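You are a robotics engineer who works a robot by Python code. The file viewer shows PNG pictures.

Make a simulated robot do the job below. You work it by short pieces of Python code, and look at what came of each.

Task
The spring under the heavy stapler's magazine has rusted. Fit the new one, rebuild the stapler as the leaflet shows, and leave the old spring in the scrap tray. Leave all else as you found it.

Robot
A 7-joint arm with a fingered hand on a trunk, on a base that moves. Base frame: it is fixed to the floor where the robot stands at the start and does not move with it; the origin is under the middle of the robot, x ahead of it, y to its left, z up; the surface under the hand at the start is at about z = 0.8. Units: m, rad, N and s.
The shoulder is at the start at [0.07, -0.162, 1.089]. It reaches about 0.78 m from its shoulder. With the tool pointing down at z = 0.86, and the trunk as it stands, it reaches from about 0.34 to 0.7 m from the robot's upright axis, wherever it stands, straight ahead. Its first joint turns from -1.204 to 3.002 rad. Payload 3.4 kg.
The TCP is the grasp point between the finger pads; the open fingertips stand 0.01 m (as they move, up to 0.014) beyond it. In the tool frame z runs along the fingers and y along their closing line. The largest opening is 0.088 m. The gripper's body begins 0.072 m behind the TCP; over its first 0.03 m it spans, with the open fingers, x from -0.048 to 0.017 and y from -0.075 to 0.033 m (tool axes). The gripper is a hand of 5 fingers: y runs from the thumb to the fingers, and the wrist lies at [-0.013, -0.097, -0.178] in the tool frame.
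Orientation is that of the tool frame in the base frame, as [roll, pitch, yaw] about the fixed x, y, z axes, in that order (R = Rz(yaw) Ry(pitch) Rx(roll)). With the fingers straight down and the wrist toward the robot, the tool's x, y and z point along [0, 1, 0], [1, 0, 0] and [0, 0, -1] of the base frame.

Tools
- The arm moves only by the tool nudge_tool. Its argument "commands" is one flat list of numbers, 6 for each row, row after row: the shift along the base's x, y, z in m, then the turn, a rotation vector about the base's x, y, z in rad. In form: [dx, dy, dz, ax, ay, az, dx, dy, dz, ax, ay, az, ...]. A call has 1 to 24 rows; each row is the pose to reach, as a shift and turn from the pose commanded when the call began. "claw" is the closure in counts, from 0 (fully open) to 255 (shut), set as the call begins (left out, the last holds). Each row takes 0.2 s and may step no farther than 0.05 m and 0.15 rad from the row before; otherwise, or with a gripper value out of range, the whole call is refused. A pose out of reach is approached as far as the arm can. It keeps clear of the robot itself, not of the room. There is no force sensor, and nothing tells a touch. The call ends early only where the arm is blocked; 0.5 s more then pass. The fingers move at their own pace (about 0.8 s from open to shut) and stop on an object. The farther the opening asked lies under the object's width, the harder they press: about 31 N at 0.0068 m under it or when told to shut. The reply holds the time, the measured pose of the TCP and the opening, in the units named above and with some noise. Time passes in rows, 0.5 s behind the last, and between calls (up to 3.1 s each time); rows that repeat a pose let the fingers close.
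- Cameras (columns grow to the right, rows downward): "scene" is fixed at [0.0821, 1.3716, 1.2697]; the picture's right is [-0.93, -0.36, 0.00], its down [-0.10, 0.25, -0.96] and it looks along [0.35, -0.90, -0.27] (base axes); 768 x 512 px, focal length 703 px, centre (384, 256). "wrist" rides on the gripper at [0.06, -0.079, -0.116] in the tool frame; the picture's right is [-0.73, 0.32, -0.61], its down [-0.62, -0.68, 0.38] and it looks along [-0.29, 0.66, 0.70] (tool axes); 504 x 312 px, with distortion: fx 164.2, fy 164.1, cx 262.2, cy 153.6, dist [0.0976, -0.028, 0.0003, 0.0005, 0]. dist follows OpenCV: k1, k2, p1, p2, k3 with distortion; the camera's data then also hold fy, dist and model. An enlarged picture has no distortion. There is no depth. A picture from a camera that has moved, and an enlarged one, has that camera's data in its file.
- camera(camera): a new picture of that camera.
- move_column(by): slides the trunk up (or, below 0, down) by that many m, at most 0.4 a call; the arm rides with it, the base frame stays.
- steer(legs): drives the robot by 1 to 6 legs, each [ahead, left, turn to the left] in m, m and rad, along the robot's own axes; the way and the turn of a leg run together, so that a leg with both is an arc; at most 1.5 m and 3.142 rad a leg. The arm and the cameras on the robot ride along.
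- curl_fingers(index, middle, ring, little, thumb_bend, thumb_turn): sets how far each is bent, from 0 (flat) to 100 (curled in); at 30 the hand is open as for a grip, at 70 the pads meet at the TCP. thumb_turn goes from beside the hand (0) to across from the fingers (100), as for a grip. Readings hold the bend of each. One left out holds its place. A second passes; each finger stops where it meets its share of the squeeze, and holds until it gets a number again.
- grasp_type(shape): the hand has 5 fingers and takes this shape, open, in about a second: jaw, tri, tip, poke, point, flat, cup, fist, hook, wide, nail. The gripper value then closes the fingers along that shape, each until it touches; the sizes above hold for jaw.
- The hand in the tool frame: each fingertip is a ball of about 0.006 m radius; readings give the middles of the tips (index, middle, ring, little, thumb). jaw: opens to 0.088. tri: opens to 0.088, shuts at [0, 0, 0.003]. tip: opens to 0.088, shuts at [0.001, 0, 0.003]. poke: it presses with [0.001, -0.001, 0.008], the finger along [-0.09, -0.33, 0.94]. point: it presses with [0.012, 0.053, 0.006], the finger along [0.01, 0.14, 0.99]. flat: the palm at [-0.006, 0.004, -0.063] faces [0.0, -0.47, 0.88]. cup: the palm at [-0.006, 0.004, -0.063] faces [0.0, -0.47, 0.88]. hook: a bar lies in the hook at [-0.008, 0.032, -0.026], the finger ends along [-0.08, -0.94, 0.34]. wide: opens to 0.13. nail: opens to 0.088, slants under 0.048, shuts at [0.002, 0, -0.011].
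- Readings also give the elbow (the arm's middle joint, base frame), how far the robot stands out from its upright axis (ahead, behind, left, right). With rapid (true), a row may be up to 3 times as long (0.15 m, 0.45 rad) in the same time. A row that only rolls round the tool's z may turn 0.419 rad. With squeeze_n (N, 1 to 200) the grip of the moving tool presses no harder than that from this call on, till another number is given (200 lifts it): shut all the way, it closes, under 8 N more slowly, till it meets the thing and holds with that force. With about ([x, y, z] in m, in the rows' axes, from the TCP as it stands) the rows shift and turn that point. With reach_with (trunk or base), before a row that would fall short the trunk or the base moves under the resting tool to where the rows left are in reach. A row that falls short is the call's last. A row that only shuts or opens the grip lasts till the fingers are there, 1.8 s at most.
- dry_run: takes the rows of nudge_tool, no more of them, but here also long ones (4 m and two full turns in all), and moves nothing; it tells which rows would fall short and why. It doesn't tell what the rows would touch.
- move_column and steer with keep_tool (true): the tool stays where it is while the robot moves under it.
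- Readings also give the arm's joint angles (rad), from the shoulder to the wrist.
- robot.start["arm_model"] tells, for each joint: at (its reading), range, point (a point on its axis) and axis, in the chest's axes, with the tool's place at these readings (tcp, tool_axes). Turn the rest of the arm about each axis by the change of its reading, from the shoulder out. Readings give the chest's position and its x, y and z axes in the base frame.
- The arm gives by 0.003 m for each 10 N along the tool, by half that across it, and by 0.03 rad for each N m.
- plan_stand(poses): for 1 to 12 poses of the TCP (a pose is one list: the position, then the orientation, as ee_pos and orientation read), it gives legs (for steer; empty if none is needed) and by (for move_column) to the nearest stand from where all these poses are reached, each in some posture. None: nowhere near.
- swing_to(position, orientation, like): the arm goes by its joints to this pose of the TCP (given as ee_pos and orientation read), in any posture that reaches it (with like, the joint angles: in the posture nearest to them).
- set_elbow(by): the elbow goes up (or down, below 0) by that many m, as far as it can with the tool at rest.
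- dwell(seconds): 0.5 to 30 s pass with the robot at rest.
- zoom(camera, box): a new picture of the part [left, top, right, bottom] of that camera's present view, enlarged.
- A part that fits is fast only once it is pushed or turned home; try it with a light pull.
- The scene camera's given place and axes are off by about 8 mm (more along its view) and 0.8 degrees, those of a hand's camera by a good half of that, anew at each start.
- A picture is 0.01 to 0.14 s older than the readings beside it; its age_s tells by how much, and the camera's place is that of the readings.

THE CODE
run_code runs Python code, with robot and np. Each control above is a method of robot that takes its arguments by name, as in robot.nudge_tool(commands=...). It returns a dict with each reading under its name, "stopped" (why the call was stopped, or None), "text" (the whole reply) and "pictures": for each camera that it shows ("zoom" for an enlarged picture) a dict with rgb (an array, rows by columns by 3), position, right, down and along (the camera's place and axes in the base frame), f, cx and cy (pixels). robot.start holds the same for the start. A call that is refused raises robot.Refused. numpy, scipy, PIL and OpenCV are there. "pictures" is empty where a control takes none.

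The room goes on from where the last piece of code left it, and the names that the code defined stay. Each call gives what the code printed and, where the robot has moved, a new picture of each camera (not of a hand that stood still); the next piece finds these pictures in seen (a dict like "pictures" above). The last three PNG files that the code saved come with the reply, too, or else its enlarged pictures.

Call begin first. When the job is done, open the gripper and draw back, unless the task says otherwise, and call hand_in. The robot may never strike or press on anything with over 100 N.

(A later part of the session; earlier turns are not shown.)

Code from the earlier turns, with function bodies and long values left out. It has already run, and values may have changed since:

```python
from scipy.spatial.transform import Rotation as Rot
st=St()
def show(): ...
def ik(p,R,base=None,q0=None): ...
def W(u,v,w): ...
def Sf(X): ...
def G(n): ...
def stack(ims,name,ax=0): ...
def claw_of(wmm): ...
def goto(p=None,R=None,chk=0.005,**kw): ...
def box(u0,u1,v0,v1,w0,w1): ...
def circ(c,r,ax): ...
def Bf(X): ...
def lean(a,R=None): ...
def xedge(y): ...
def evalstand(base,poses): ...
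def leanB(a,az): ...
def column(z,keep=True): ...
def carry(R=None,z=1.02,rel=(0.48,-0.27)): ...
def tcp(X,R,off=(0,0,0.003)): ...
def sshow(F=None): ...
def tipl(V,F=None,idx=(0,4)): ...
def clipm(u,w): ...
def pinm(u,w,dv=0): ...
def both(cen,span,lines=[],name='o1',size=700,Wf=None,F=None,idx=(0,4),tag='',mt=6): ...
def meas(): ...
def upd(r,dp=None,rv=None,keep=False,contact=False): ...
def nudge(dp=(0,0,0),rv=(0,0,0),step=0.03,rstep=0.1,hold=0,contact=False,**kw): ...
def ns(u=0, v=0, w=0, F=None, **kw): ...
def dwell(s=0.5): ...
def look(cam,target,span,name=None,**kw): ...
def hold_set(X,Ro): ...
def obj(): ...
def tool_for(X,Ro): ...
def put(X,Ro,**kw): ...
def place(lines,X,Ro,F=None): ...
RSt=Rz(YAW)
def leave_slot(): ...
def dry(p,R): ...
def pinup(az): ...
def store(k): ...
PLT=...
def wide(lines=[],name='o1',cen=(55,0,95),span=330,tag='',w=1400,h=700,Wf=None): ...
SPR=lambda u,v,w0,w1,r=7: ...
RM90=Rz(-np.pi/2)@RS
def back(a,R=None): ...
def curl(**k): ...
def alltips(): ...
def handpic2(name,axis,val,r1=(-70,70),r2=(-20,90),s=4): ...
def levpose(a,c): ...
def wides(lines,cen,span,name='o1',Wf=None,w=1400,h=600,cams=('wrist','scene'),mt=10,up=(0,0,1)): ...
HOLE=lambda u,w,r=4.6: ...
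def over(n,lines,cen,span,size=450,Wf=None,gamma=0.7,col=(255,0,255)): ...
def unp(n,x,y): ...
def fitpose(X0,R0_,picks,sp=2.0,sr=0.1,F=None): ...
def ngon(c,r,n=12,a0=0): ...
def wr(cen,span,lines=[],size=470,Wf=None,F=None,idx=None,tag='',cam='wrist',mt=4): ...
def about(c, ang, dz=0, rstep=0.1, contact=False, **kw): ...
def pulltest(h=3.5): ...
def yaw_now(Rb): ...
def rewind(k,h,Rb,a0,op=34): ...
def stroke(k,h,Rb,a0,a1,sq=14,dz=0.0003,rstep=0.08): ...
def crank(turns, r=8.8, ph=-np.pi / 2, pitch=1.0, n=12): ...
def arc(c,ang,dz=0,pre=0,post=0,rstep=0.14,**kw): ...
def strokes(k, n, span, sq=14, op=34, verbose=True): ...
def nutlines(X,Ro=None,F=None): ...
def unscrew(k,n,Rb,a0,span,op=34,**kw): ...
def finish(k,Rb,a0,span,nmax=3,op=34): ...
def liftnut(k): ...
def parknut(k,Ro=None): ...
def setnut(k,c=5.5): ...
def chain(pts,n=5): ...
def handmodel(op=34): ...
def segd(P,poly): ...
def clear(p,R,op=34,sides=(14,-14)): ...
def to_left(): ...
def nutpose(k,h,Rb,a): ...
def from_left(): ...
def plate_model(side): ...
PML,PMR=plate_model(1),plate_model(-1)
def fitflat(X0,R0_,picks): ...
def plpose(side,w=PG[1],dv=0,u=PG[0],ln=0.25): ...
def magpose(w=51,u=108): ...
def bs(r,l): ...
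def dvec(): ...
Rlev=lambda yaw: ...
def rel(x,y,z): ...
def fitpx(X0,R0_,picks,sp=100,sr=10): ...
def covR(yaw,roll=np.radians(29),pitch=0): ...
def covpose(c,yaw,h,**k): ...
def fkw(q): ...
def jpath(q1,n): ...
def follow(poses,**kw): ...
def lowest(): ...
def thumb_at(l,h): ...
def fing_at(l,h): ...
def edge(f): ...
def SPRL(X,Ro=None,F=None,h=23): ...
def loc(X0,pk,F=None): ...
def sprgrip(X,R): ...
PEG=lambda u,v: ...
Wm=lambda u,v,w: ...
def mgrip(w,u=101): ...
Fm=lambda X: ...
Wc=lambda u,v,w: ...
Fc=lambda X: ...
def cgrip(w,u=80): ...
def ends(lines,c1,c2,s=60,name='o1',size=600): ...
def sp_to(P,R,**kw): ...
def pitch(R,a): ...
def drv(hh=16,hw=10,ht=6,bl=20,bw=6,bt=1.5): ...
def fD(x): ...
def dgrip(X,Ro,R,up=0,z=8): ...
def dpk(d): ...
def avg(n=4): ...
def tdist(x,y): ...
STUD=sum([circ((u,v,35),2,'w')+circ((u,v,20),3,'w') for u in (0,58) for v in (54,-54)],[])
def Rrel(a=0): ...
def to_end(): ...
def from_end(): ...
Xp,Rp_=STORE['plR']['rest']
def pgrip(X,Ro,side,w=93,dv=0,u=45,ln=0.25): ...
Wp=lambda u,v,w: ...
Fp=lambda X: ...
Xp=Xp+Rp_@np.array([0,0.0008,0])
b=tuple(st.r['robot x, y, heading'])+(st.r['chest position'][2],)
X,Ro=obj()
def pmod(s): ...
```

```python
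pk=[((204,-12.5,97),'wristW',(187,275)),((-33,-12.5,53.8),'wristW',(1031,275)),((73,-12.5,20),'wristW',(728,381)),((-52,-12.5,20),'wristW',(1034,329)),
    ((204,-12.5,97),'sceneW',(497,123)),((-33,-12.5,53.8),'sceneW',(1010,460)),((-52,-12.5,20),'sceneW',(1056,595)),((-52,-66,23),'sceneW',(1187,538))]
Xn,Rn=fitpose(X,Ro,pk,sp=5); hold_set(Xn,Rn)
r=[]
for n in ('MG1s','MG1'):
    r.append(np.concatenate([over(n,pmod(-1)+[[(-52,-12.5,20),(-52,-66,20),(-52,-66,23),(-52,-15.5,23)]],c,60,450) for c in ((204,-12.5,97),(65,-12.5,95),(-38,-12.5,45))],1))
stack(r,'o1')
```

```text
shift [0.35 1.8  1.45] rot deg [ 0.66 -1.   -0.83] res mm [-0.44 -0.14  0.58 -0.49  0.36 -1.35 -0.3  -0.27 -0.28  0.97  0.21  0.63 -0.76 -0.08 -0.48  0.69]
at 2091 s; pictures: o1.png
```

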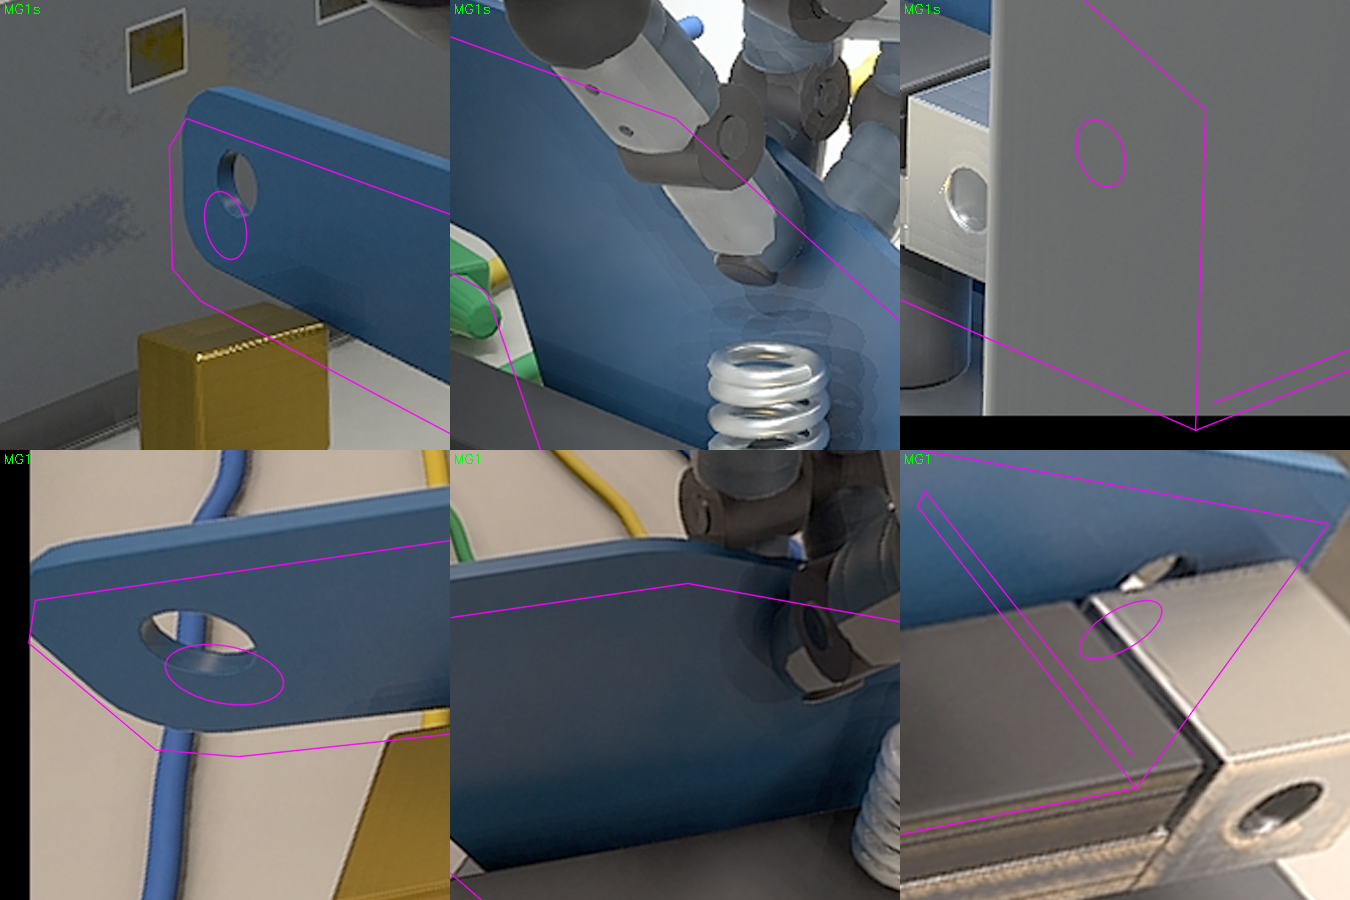

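```python
put(W(0,-3,22),RSt,step=0.005,rstep=0.02,hold=2); sshow(); X,Ro=obj()
PR_=pmod(-1)+[[(-52,-12.5,20),(-52,-66,20),(-52,-66,23),(-52,-15.5,23),(-52,-15.5,66)]]
def feat(lines,cs,s=44,size=460,name='o1',cams=('wrist','scene')):
    r=[np.concatenate([wr(c,s,lines,size=size,cam=cam,tag='F%d'%i,mt=6) for i,c in enumerate(cs)],1) for cam in cams]; stack(r,name)
RB_=box(-44,-20,-11,11,43,65)
feat(place(PR_,X,Ro)+RB_,[(204,-15,119),(-38,-15,70),(-52,-45,42)],s=56)
r=[]
for n in ('sw','sw_lev0','scene_pR0'):
    r.append(np.concatenate([over(n,PR_,c,56,400) for c in ((204,-12.5,97),(-38,-12.5,55),(-52,-45,22))],1))
stack(r,'o2')
```

```text
tcp [ 46.9 -16.9 114.1] idx [ 55.3 -21.6 113. ] mid [ 39.4 -21.6 112.6] th [ 47.1 -12.5 110.3] w 0.0 q [ 0.72  0.6  -1.14  1.04  0.01 -1.14  1.76]
at 2093 s; pictures: scene, wrist, o1.png, o2.png
```

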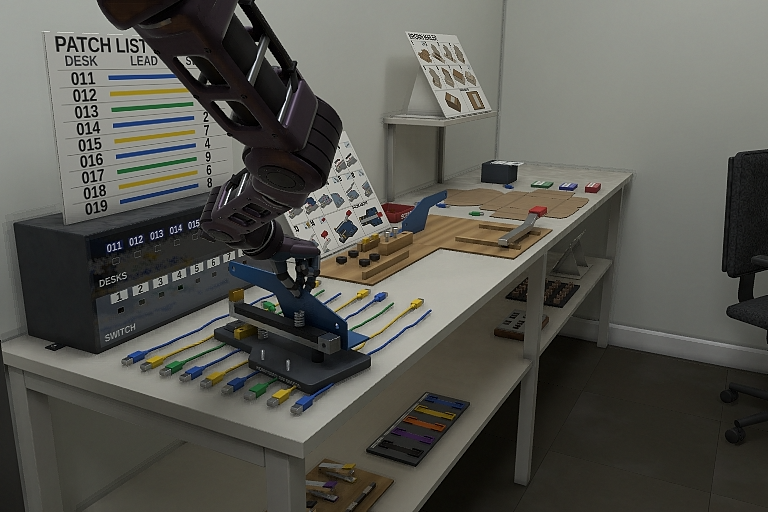

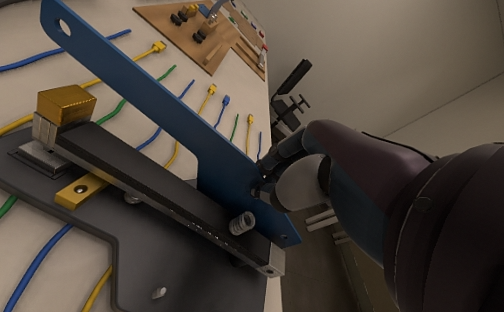

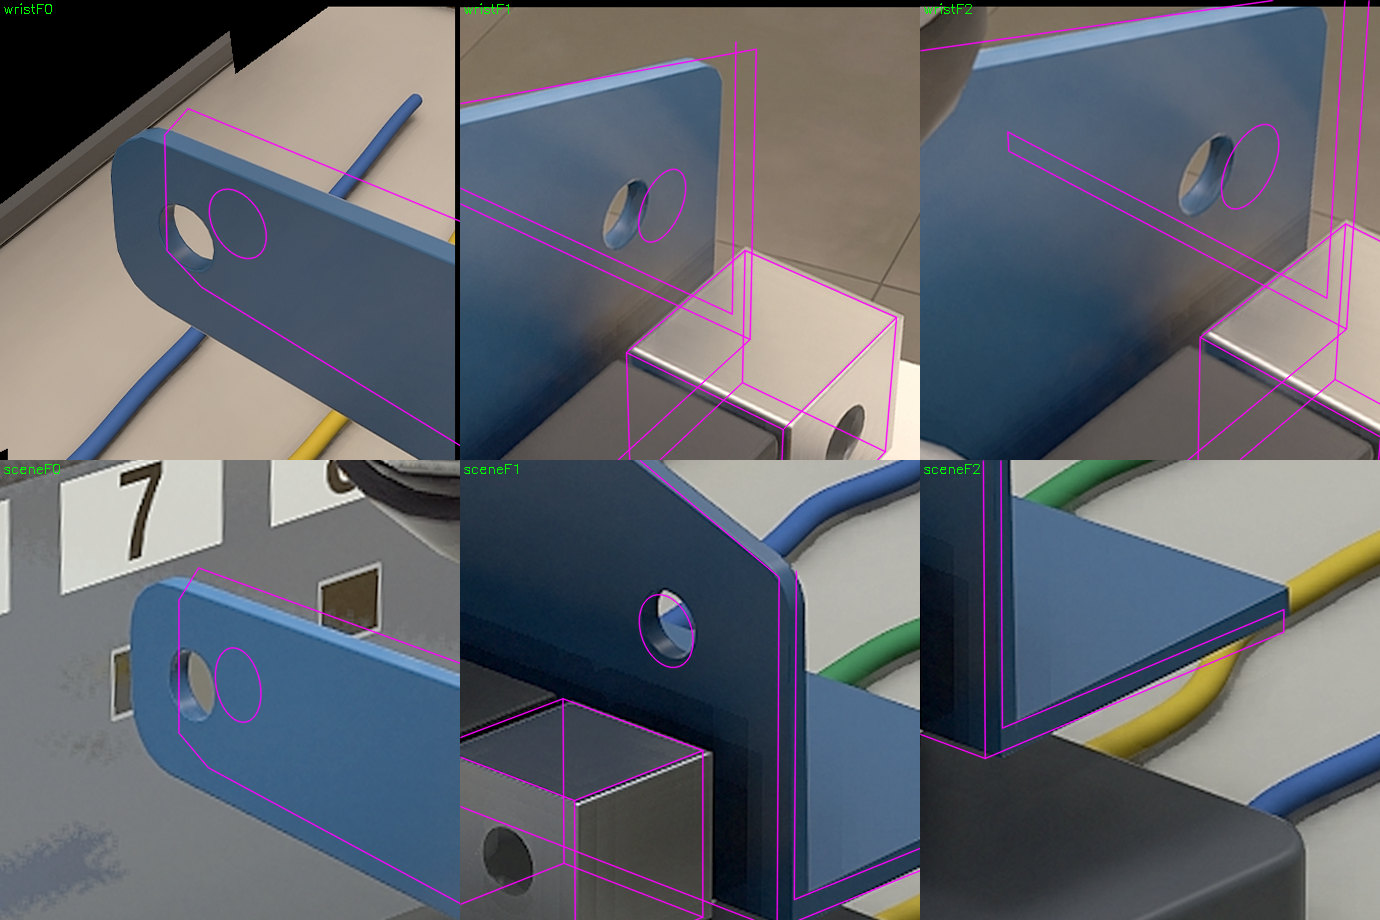

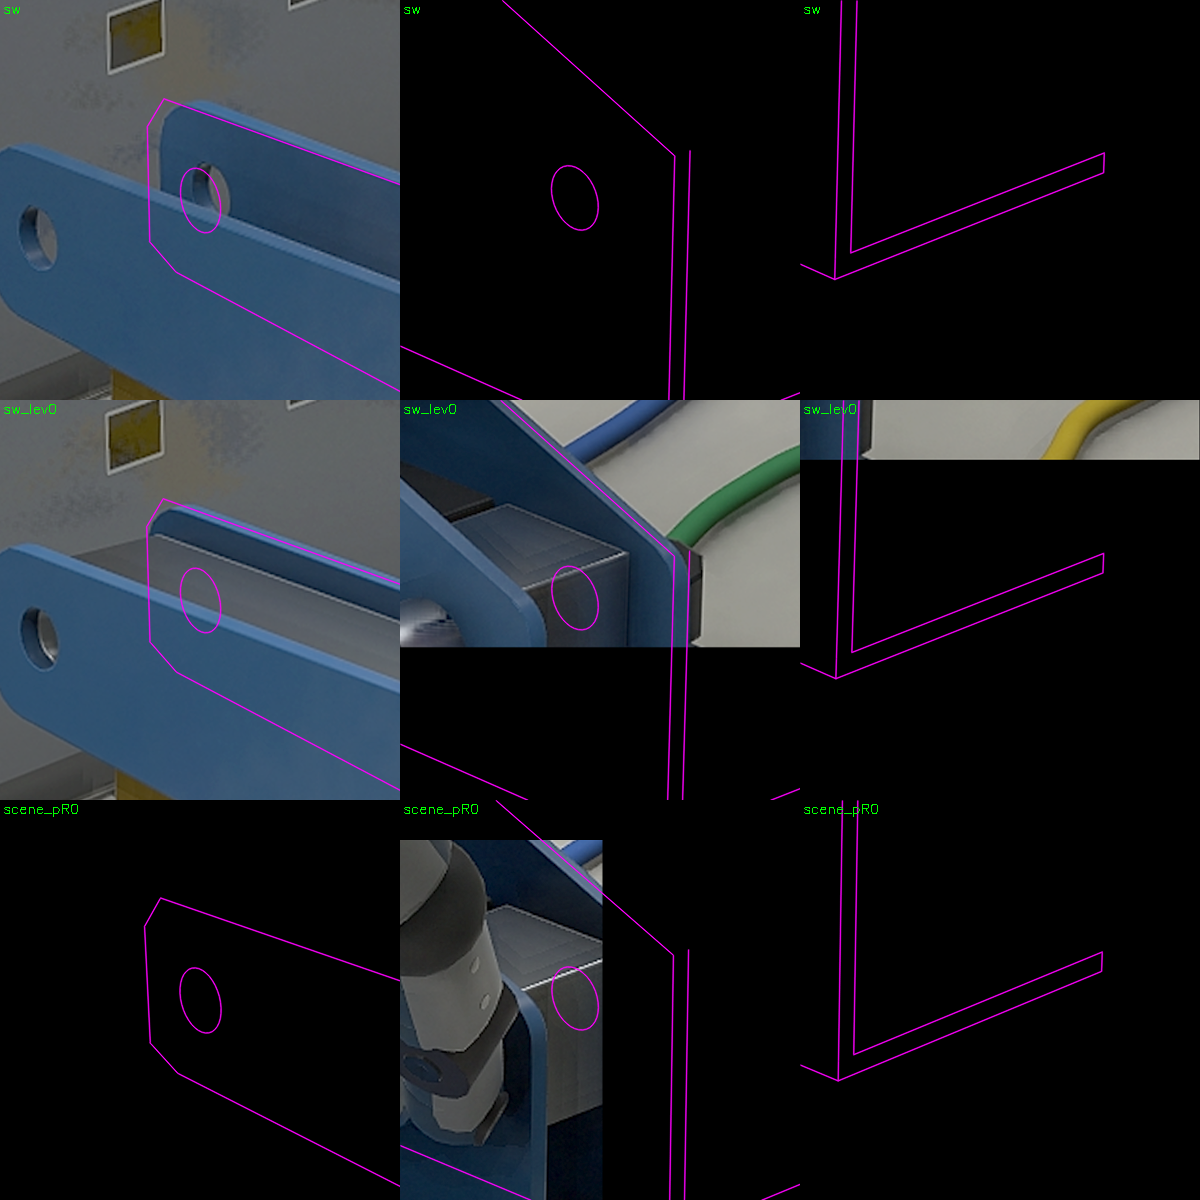

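```python
def pfit(a,b_,c,d,e,extra=[]):
    X,Ro=obj()
    pk=[((204,-12.5,97),'wristF0',a),((-33,-12.5,53.8),'wristF1',b_),((204,-12.5,97),'sceneF0',c),((-33,-12.5,53.8),'sceneF1',d),((-52,-66,23),'sceneF2',e)]+extra
    Xn,Rn=fitpose(X,Ro,pk,sp=8); hold_set(Xn,Rn)
    for m in ((0,-54,20),(58,-54,20),(-33,-12.5,53.8),(204,-12.5,97)): print(m,(Sf(Xn+Rn@np.array(m)/1000)-m).round(2))
    print('rot',np.degrees(Rot.from_matrix(RSt.T@Rn).as_rotvec()).round(2))
pfit((186,238),(166,214),(192,225),(208,165),(369,129)); alltips()
put(W(0,-1,20),RSt,step=0.003,rstep=0.015,hold=3); sshow(); X,Ro=obj()
feat(place(PR_,X,Ro)+RB_,[(204,-13,117),(-38,-13,70),(-52,-45,42)],s=56)
```

```text
shift [ 2.37 -3.96 -1.38] rot deg [-1.68 -0.39  2.  ] res mm [ 0.65 -0.25  0.   -0.1  -0.46  0.31  0.44  0.29 -0.71 -0.31]
(0, -54, 20) [ 3.82 -6.4  22.64]
(58, -54, 20) [ 3.78 -4.44 23.03]
(-33, -12.5, 53.8) [ 2.18 -6.63 21.25]
(204, -12.5, 97) [ 1.71  2.57 22.82]
rot [-1.58 -0.41  1.93]
[[8.4, 4.4, 2.1], [-7.5, 4.0, 2.7], [-21.2, -4.2, -55.6], [-31.6, -5.1, -59.4], [0.3, -5.2, 2.5]] [71.0, 71.0, 100.0, 100.0, 70.0, 100.0]
tcp [ 44.9 -14.8 112.3] idx [ 53.2 -19.7 111. ] mid [ 37.3 -19.2 110.8] th [ 45.2 -10.3 108.6] w 0.0 q [ 0.72  0.59 -1.13  1.03  0.04 -1.16  1.75]
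at 2094 s; pictures: scene, wrist, o1.png
```

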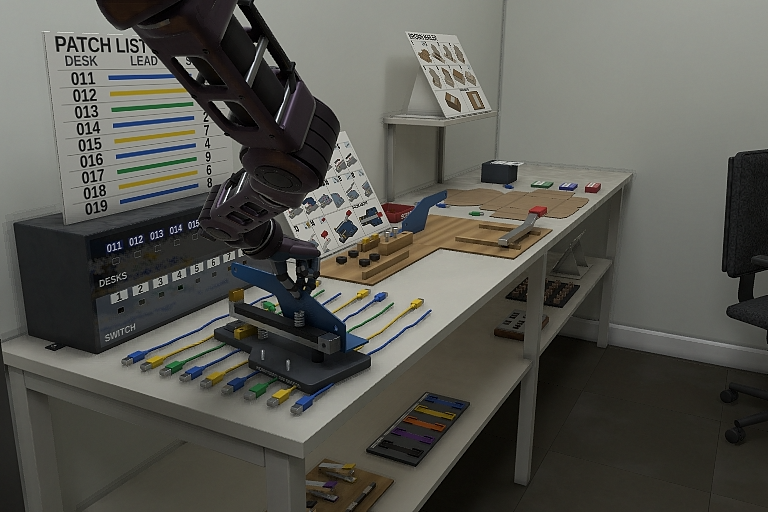

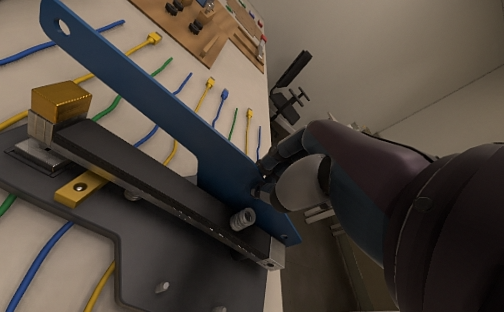

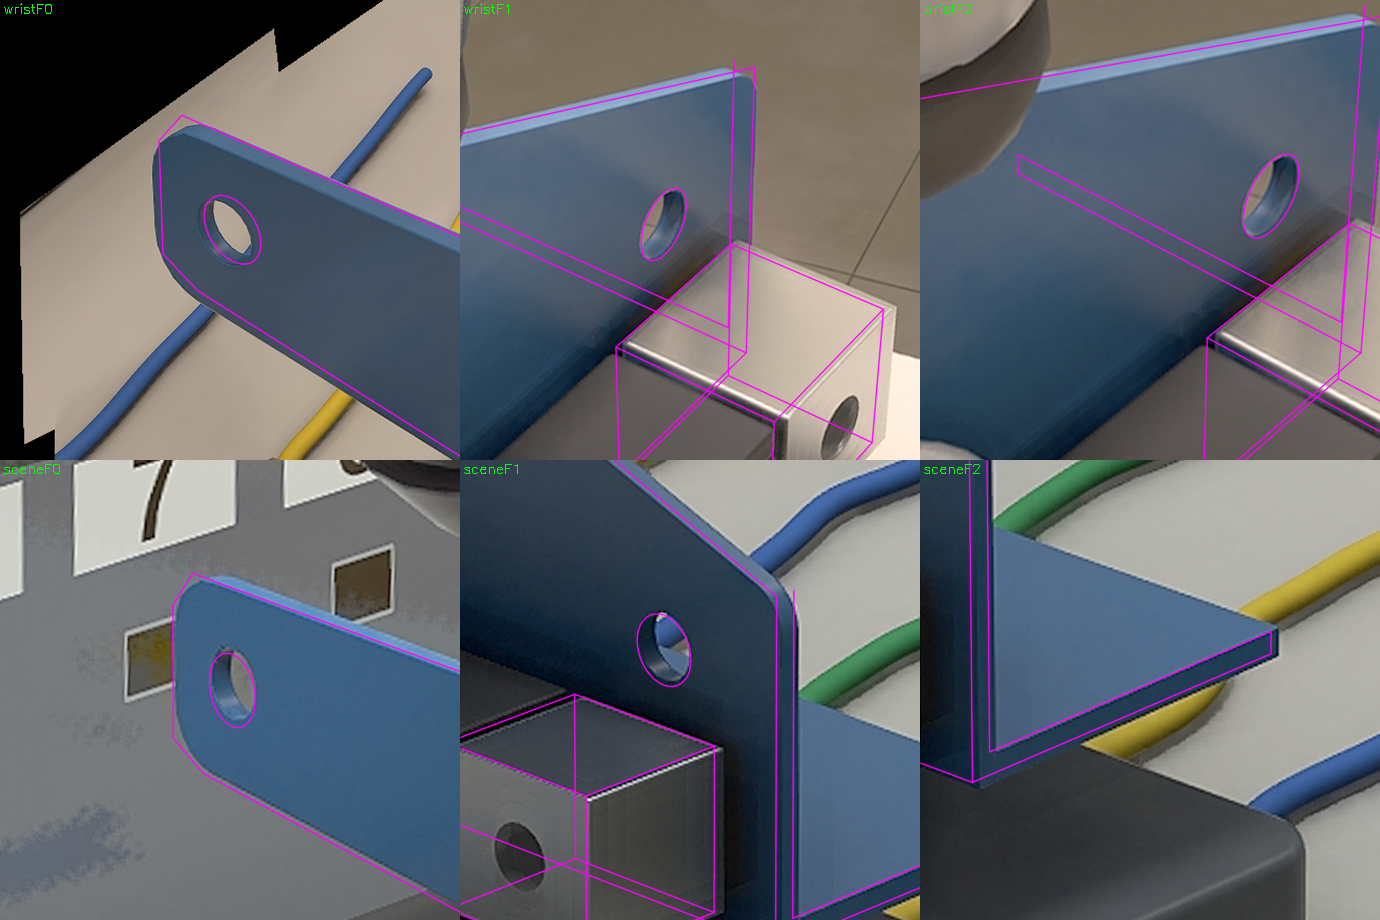

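```python
put(W(-0.2,0,17),RSt,step=0.0015,hold=2); print((st.dev@RSt*1000).round(1))
put(W(-0.2,0,10.5),RSt,step=0.001,hold=2); print((st.dev@RSt*1000).round(1)); sshow(); X,Ro=obj()
feat(place(PR_,X,Ro)+RB_,[(204,-13,107),(-38,-13,60),(-52,-45,32)],s=56)
```

```text
[-0.2  0.1  1.2]
[0.9 0.4 1.7]
tcp [ 45.  -13.9 103.2] idx [ 52.3 -17.9 101.9] mid [ 37.6 -18.4 102.7] th [ 44.2  -9.3 100. ] w 0.1 q [ 0.73  0.58 -1.17  0.98  0.05 -1.13  1.78]
at 2097 s; pictures: scene, wrist, o1.png
```

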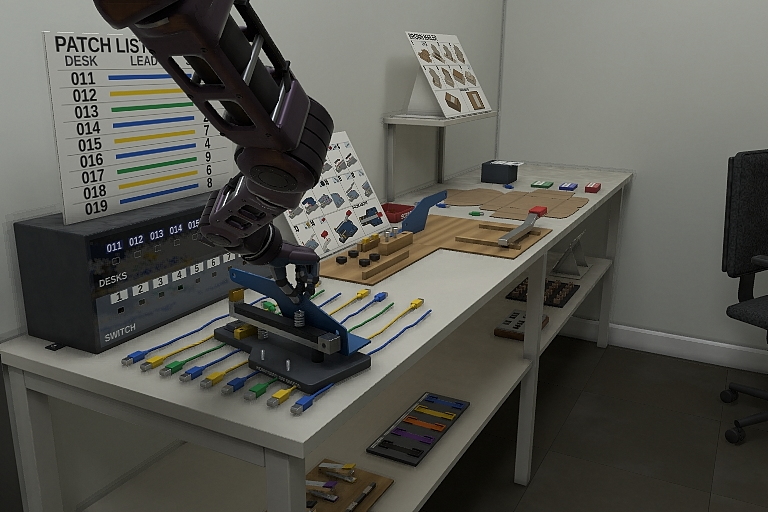

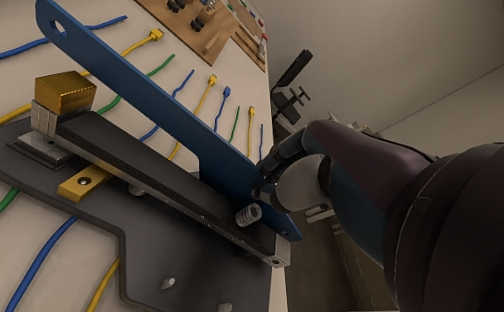

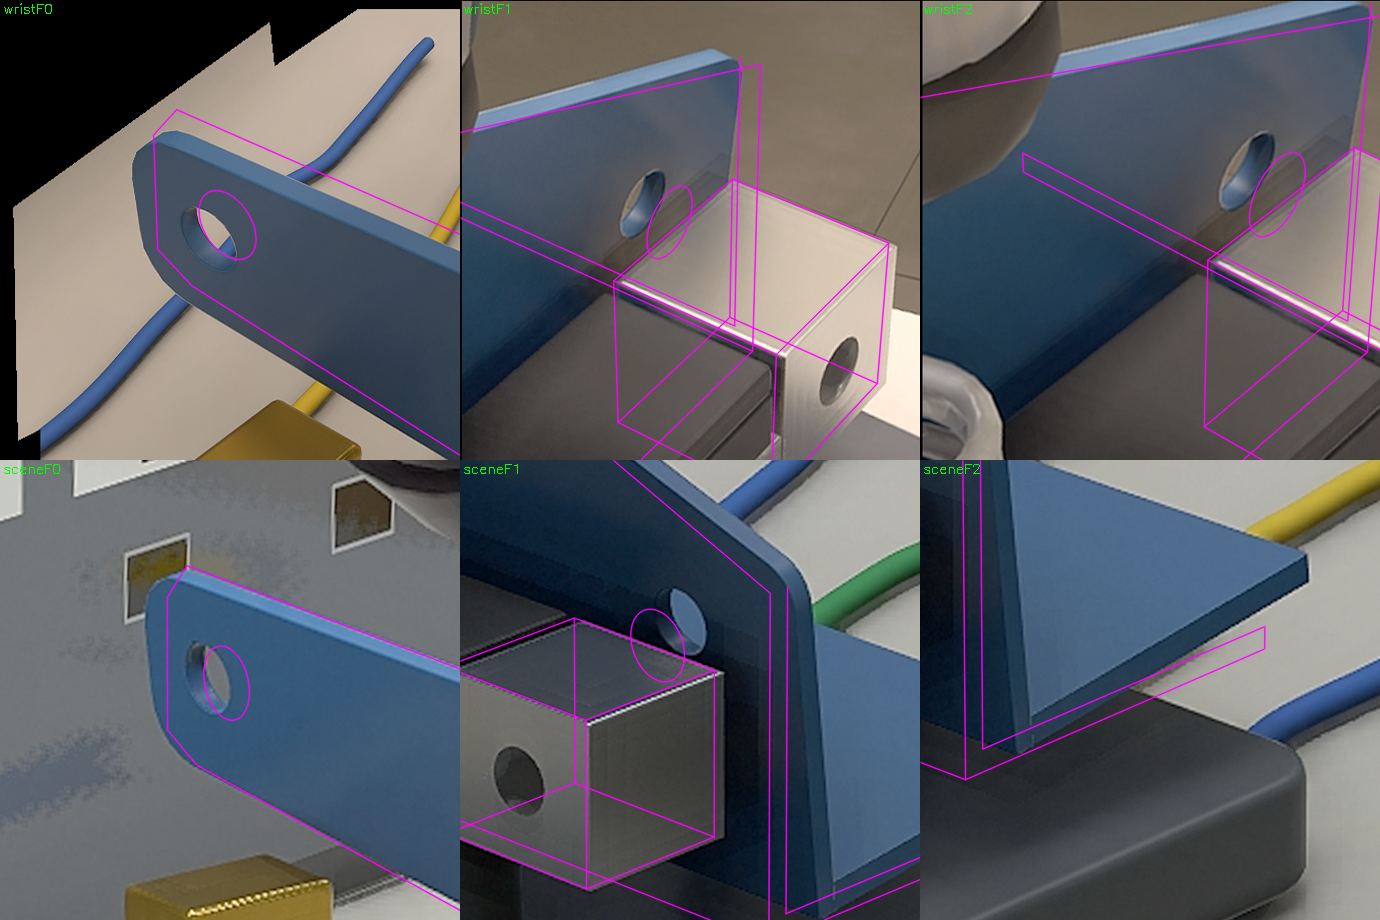

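```python
put(W(-0.2,0,21),RSt,step=0.002,hold=3); print((st.dev@RSt*1000).round(1)); sshow(); X,Ro=obj()
feat(place(PR_,X,Ro)+RB_+circ((-33,11,53.8),4.6,'v'),[(204,-13,117),(-38,-8,68),(-52,-45,42)],s=56)
```

```text
[-0.1 -0.7  0.8]
tcp [ 44.8 -14.1 113.5] idx [ 51.7 -19.3 112.3] mid [ 36.7 -18.7 111.3] th [ 44.8 -10.  110.1] w 0.1 q [ 0.74  0.6  -1.16  1.04  0.06 -1.16  1.77]
at 2099 s; pictures: scene, wrist, o1.png
```

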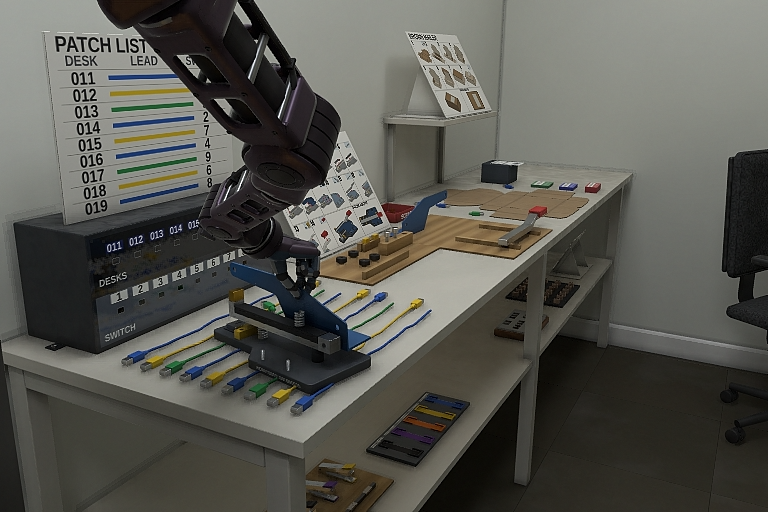

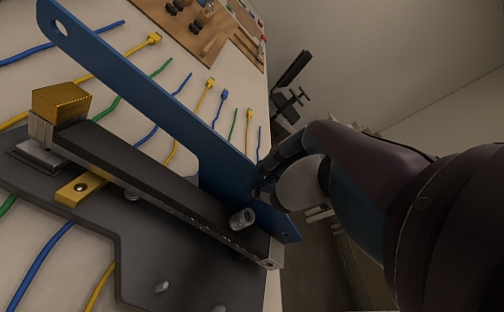

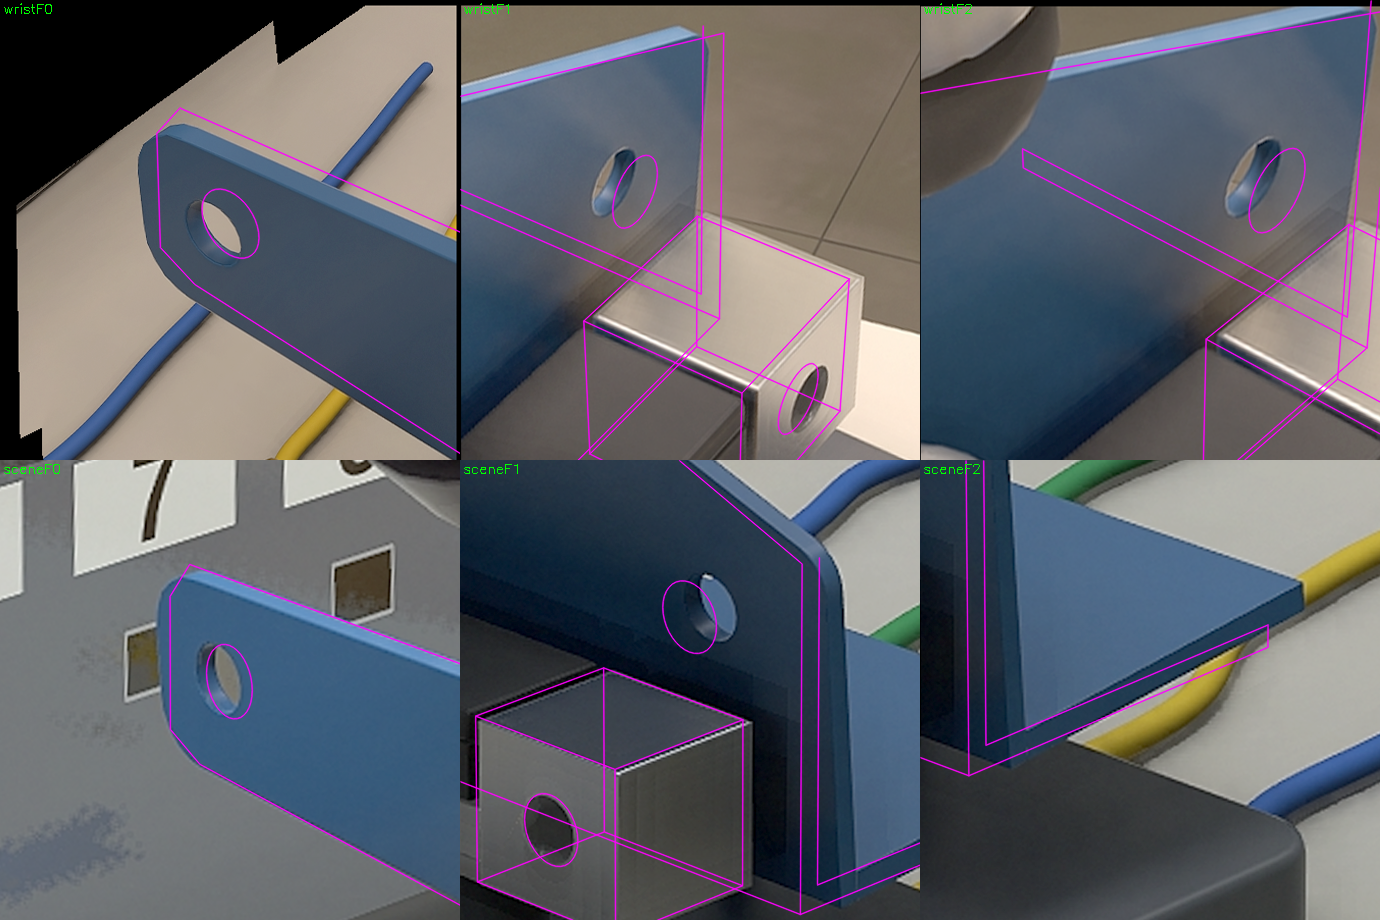

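```python
pfit((213-6,232),(143,184),(220,219),(247,145),(381,122))
def putc(X,Ro,**kw):
    p,R=tool_for(X,Ro); return nudge(p-st.p,Rot.from_matrix(R@st.R.T).as_rotvec(),contact=True,**kw)
putc(W(0,0,18.5),RSt,step=0.002,rstep=0.012,hold=3); sshow(); print((st.dev@RSt*1000).round(1)); X,Ro=obj()
REF=RB_+circ((-33,11,53.8),4.6,'v')+box(181,195,-11,11,53,71.5)+STUD
def feat4(name='o1'):
    X,Ro=obj(); h=Sf(X)[2]
    feat(place(PR_,X,Ro)+REF,[(204,-13,97+h),(-38,-8,50+h),(-52,-45,22+h),(188,0,70)],s=50,size=400,name=name)
feat4()
```

```text
shift [ 0.53 -7.63 -0.87] rot deg [-4.   -0.12  0.81] res mm [ 1.02 -0.41 -0.03 -0.14 -0.82  0.44  0.42  0.32 -0.76 -0.3 ]
(0, -54, 20) [ 1.03 -6.31 24.04]
(58, -54, 20) [ 1.02 -5.49 24.16]
(-33, -12.5, 53.8) [ 0.35 -4.5  20.96]
(204, -12.5, 97) [ 0.2   1.91 21.33]
rot [-4.05 -0.14  0.81]
tcp [ 44.5 -13.5 110.9] idx [ 51.4 -18.7 109.4] mid [ 36.4 -17.8 108.4] th [ 44.6  -9.1 107.8] w 0.1 q [ 0.75  0.6  -1.14  1.01  0.15 -1.14  1.7 ]
[ 0.8 -0.  -0.3]
at 2101 s; pictures: scene, wrist, o1.png
```

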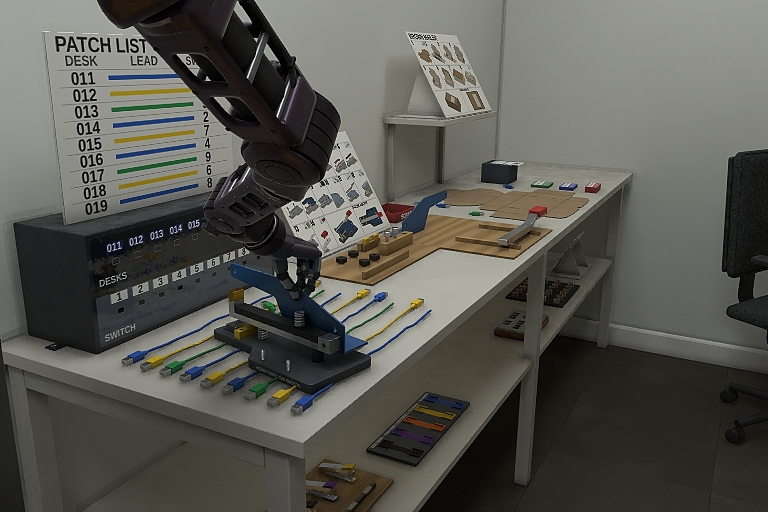

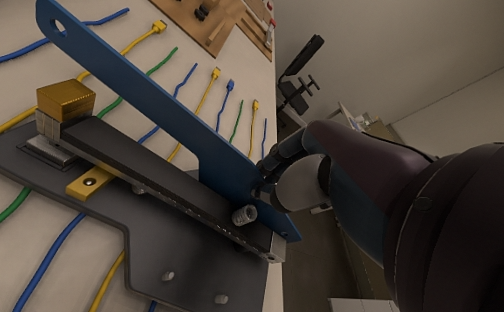

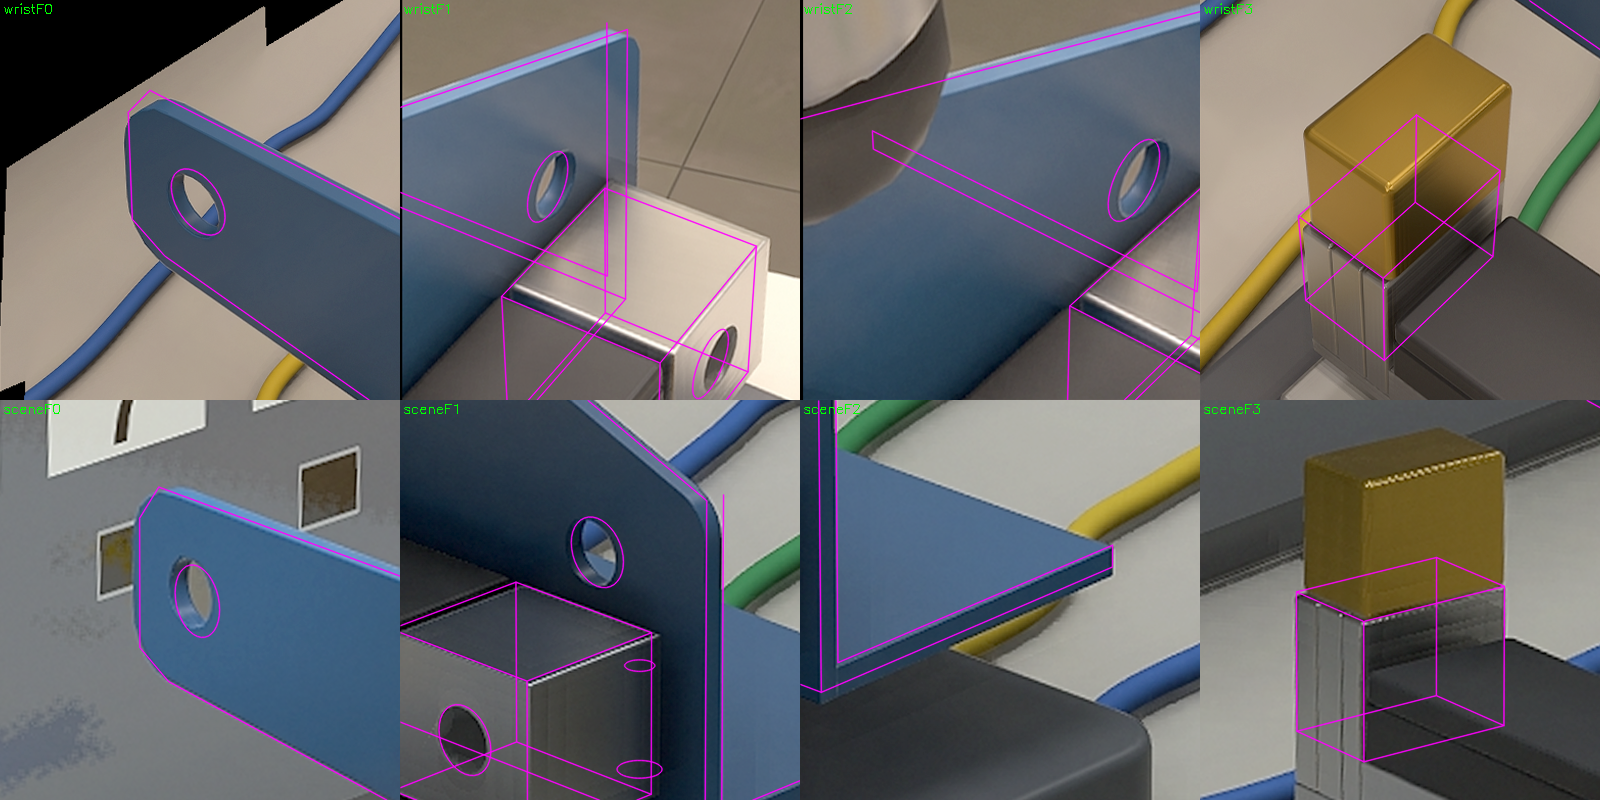

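```python
X,Ro=obj(); hold_set(X+RSt@np.array([0.0011,0.0001,0]),Ro)
putc(W(0,0.6,17.3),RSt,step=0.001,hold=2)
putc(W(0,0.6,12.5),RSt,step=0.0007,hold=2); print((st.dev@RSt*1000).round(1)); sshow()
feat4()
```

```text
[ 0.4  0.4 -0.2]
tcp [ 43.4 -13.  104.9] idx [ 51.1 -17.4 103.3] mid [ 35.3 -17.3 102.4] th [ 43.8  -8.8 103.8] w 0.0 q [ 0.74  0.58 -1.14  0.98  0.14 -1.12  1.71]
at 2104 s; pictures: scene, wrist, o1.png
```

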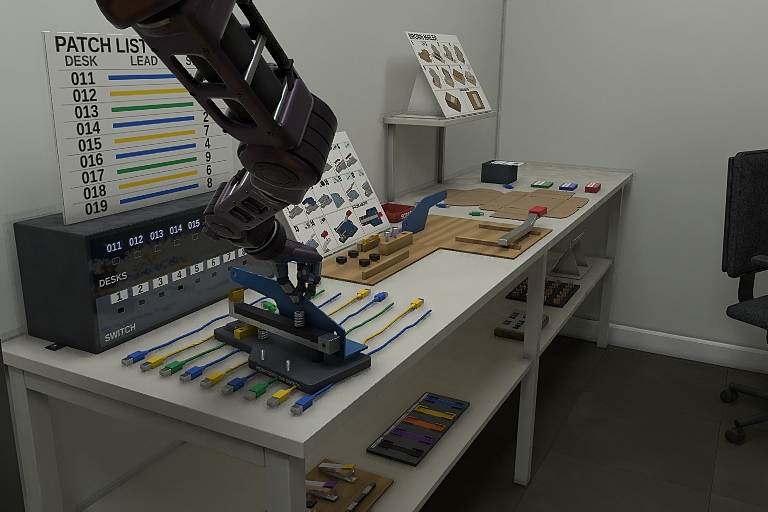

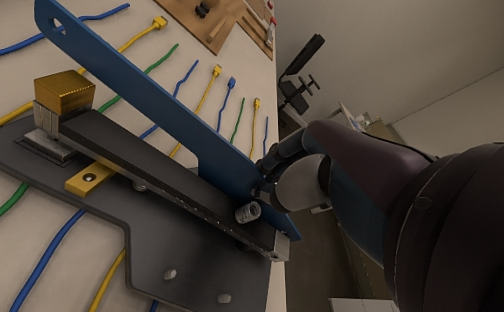

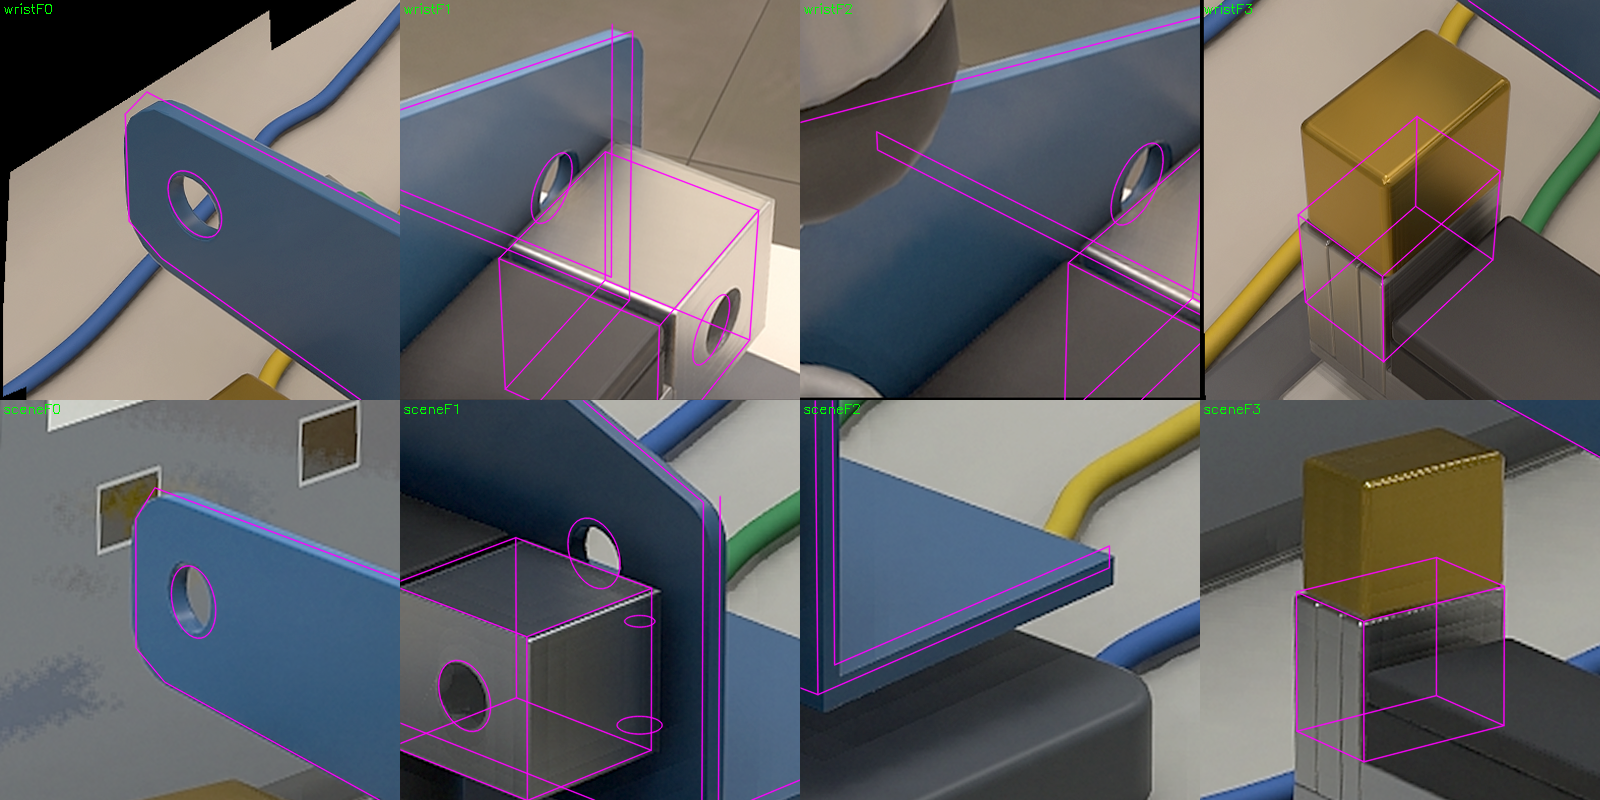

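```python
putc(W(0,0.3,6),RSt,step=0.001,hold=1); print((st.dev@RSt*1000).round(1))
putc(W(0,0.3,1.0),RSt,step=0.001,hold=2); print((st.dev@RSt*1000).round(1)); sshow()
feat4()
both((40,-5,88),60,[],idx=(),name='o2')
```

```text
[ 0.4  0.6 -0.5]
[ 1. -0. -0.]
tcp [ 43.4 -13.3  93.4] idx [ 51.1 -17.7  91.8] mid [ 35.3 -17.6  90.9] th [43.8 -9.1 92.3] w 0.0 q [ 0.74  0.56 -1.14  0.92  0.12 -1.08  1.72]
at 2107 s; pictures: scene, wrist, o1.png, o2.png
```

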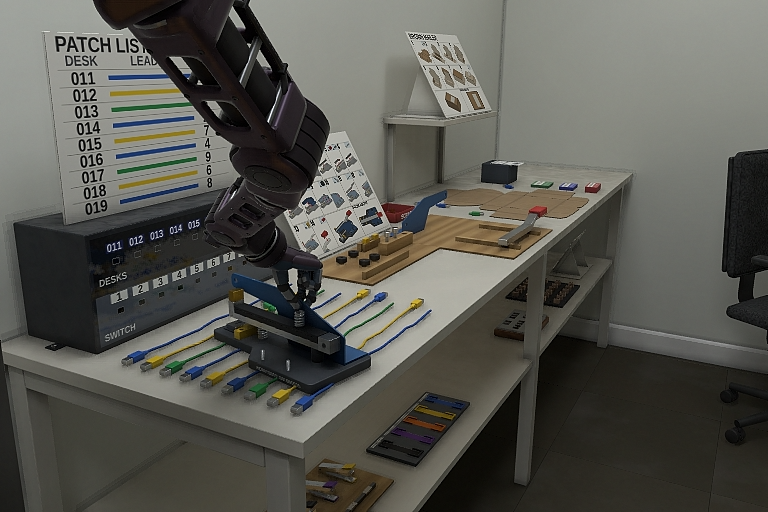

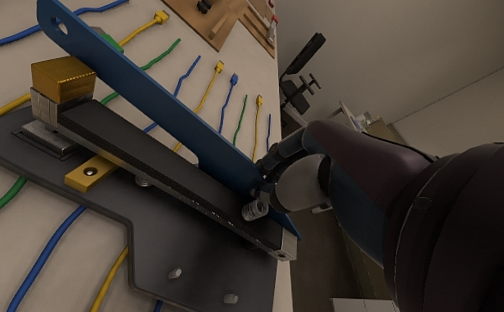

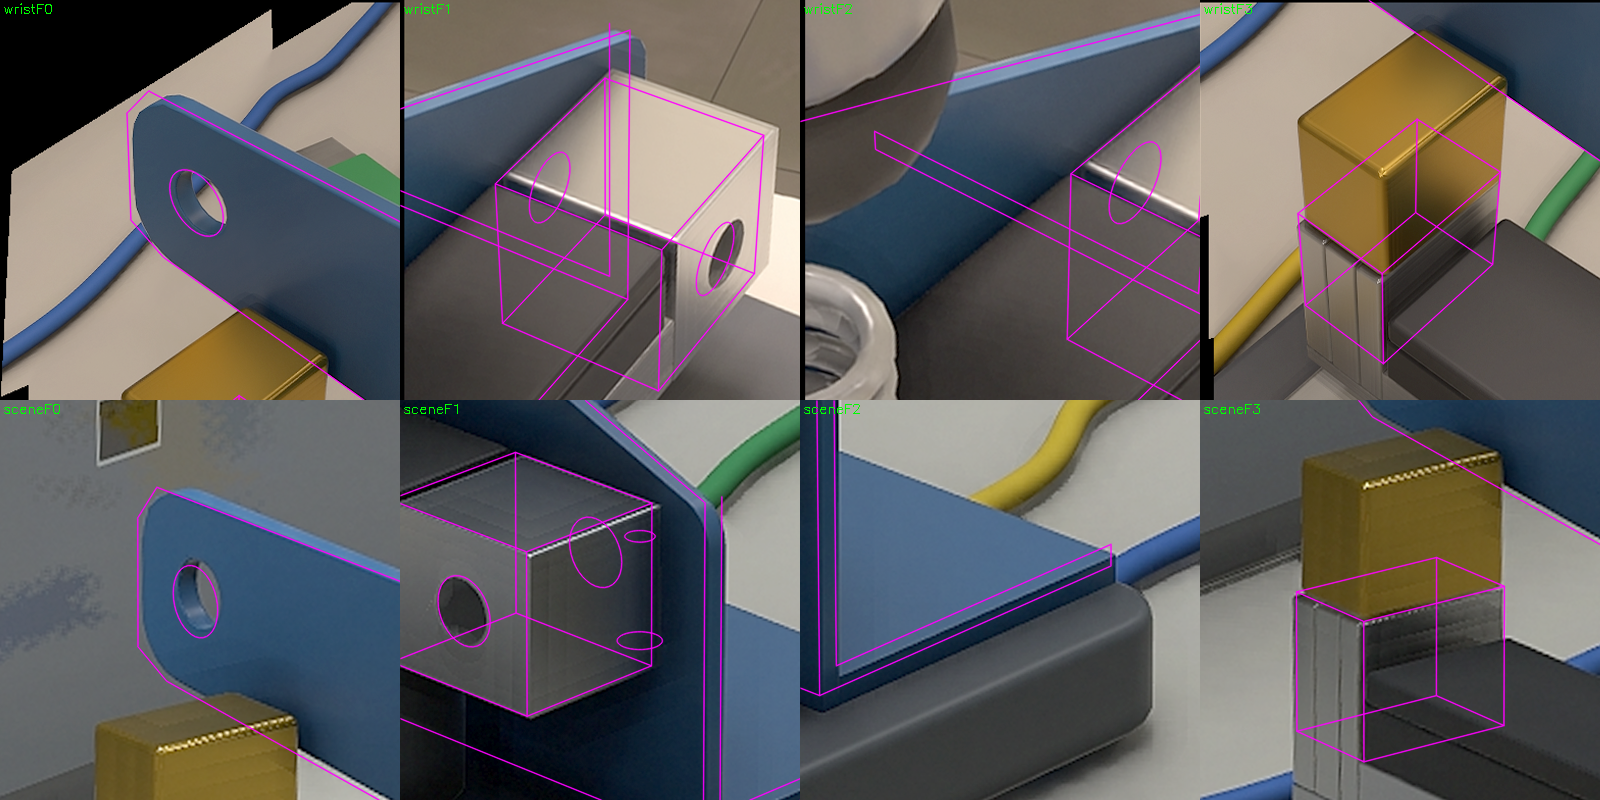

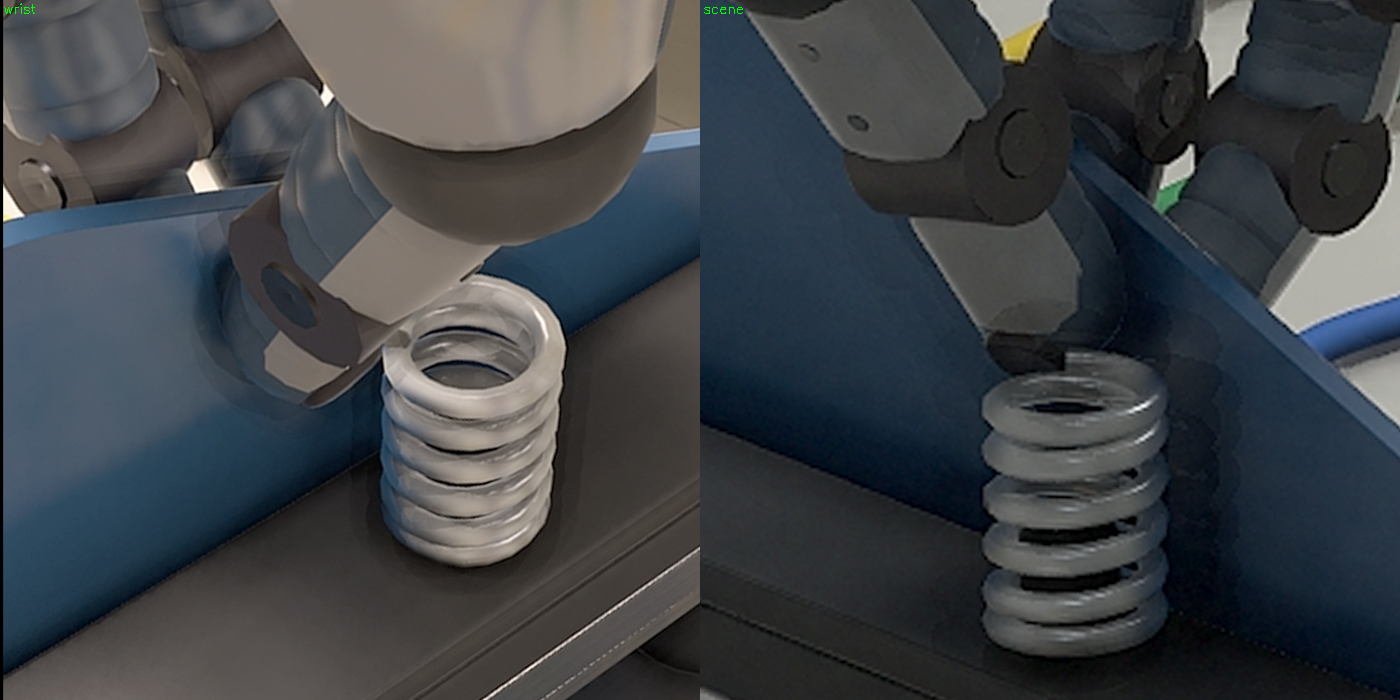

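```python
ns(w=-0.7,step=0.001,hold=1,contact=True)
nudge(claw=claw_of(8),hold=3); sshow()
ns(w=8,u=2,step=0.002); ns(w=25,step=0.008)
goto(W(45,-45,165),lean(0.0,RM90),rstep=0.08); sshow()
wides(PR_+STUD,(60,-20,55),360,h=700)
```

```text
tcp [ 43.4 -13.3  92.7] idx [ 50.9 -22.1  91. ] mid [ 35.4 -21.1  91.2] th [43.5 -4.7 88.7] w 8.1 q [ 0.74  0.55 -1.14  0.91  0.12 -1.08  1.72]
tcp [ 45.3 -44.8 164.5] idx [ 52.2 -54.2 160.5] mid [ 38.2 -54.4 161. ] th [ 45.7 -34.2 161.7] w 6.8 q [ 0.84  0.68 -1.02  1.02  0.43 -1.13  1.4 ]
at 2114 s; pictures: scene, wrist, o1.png
```

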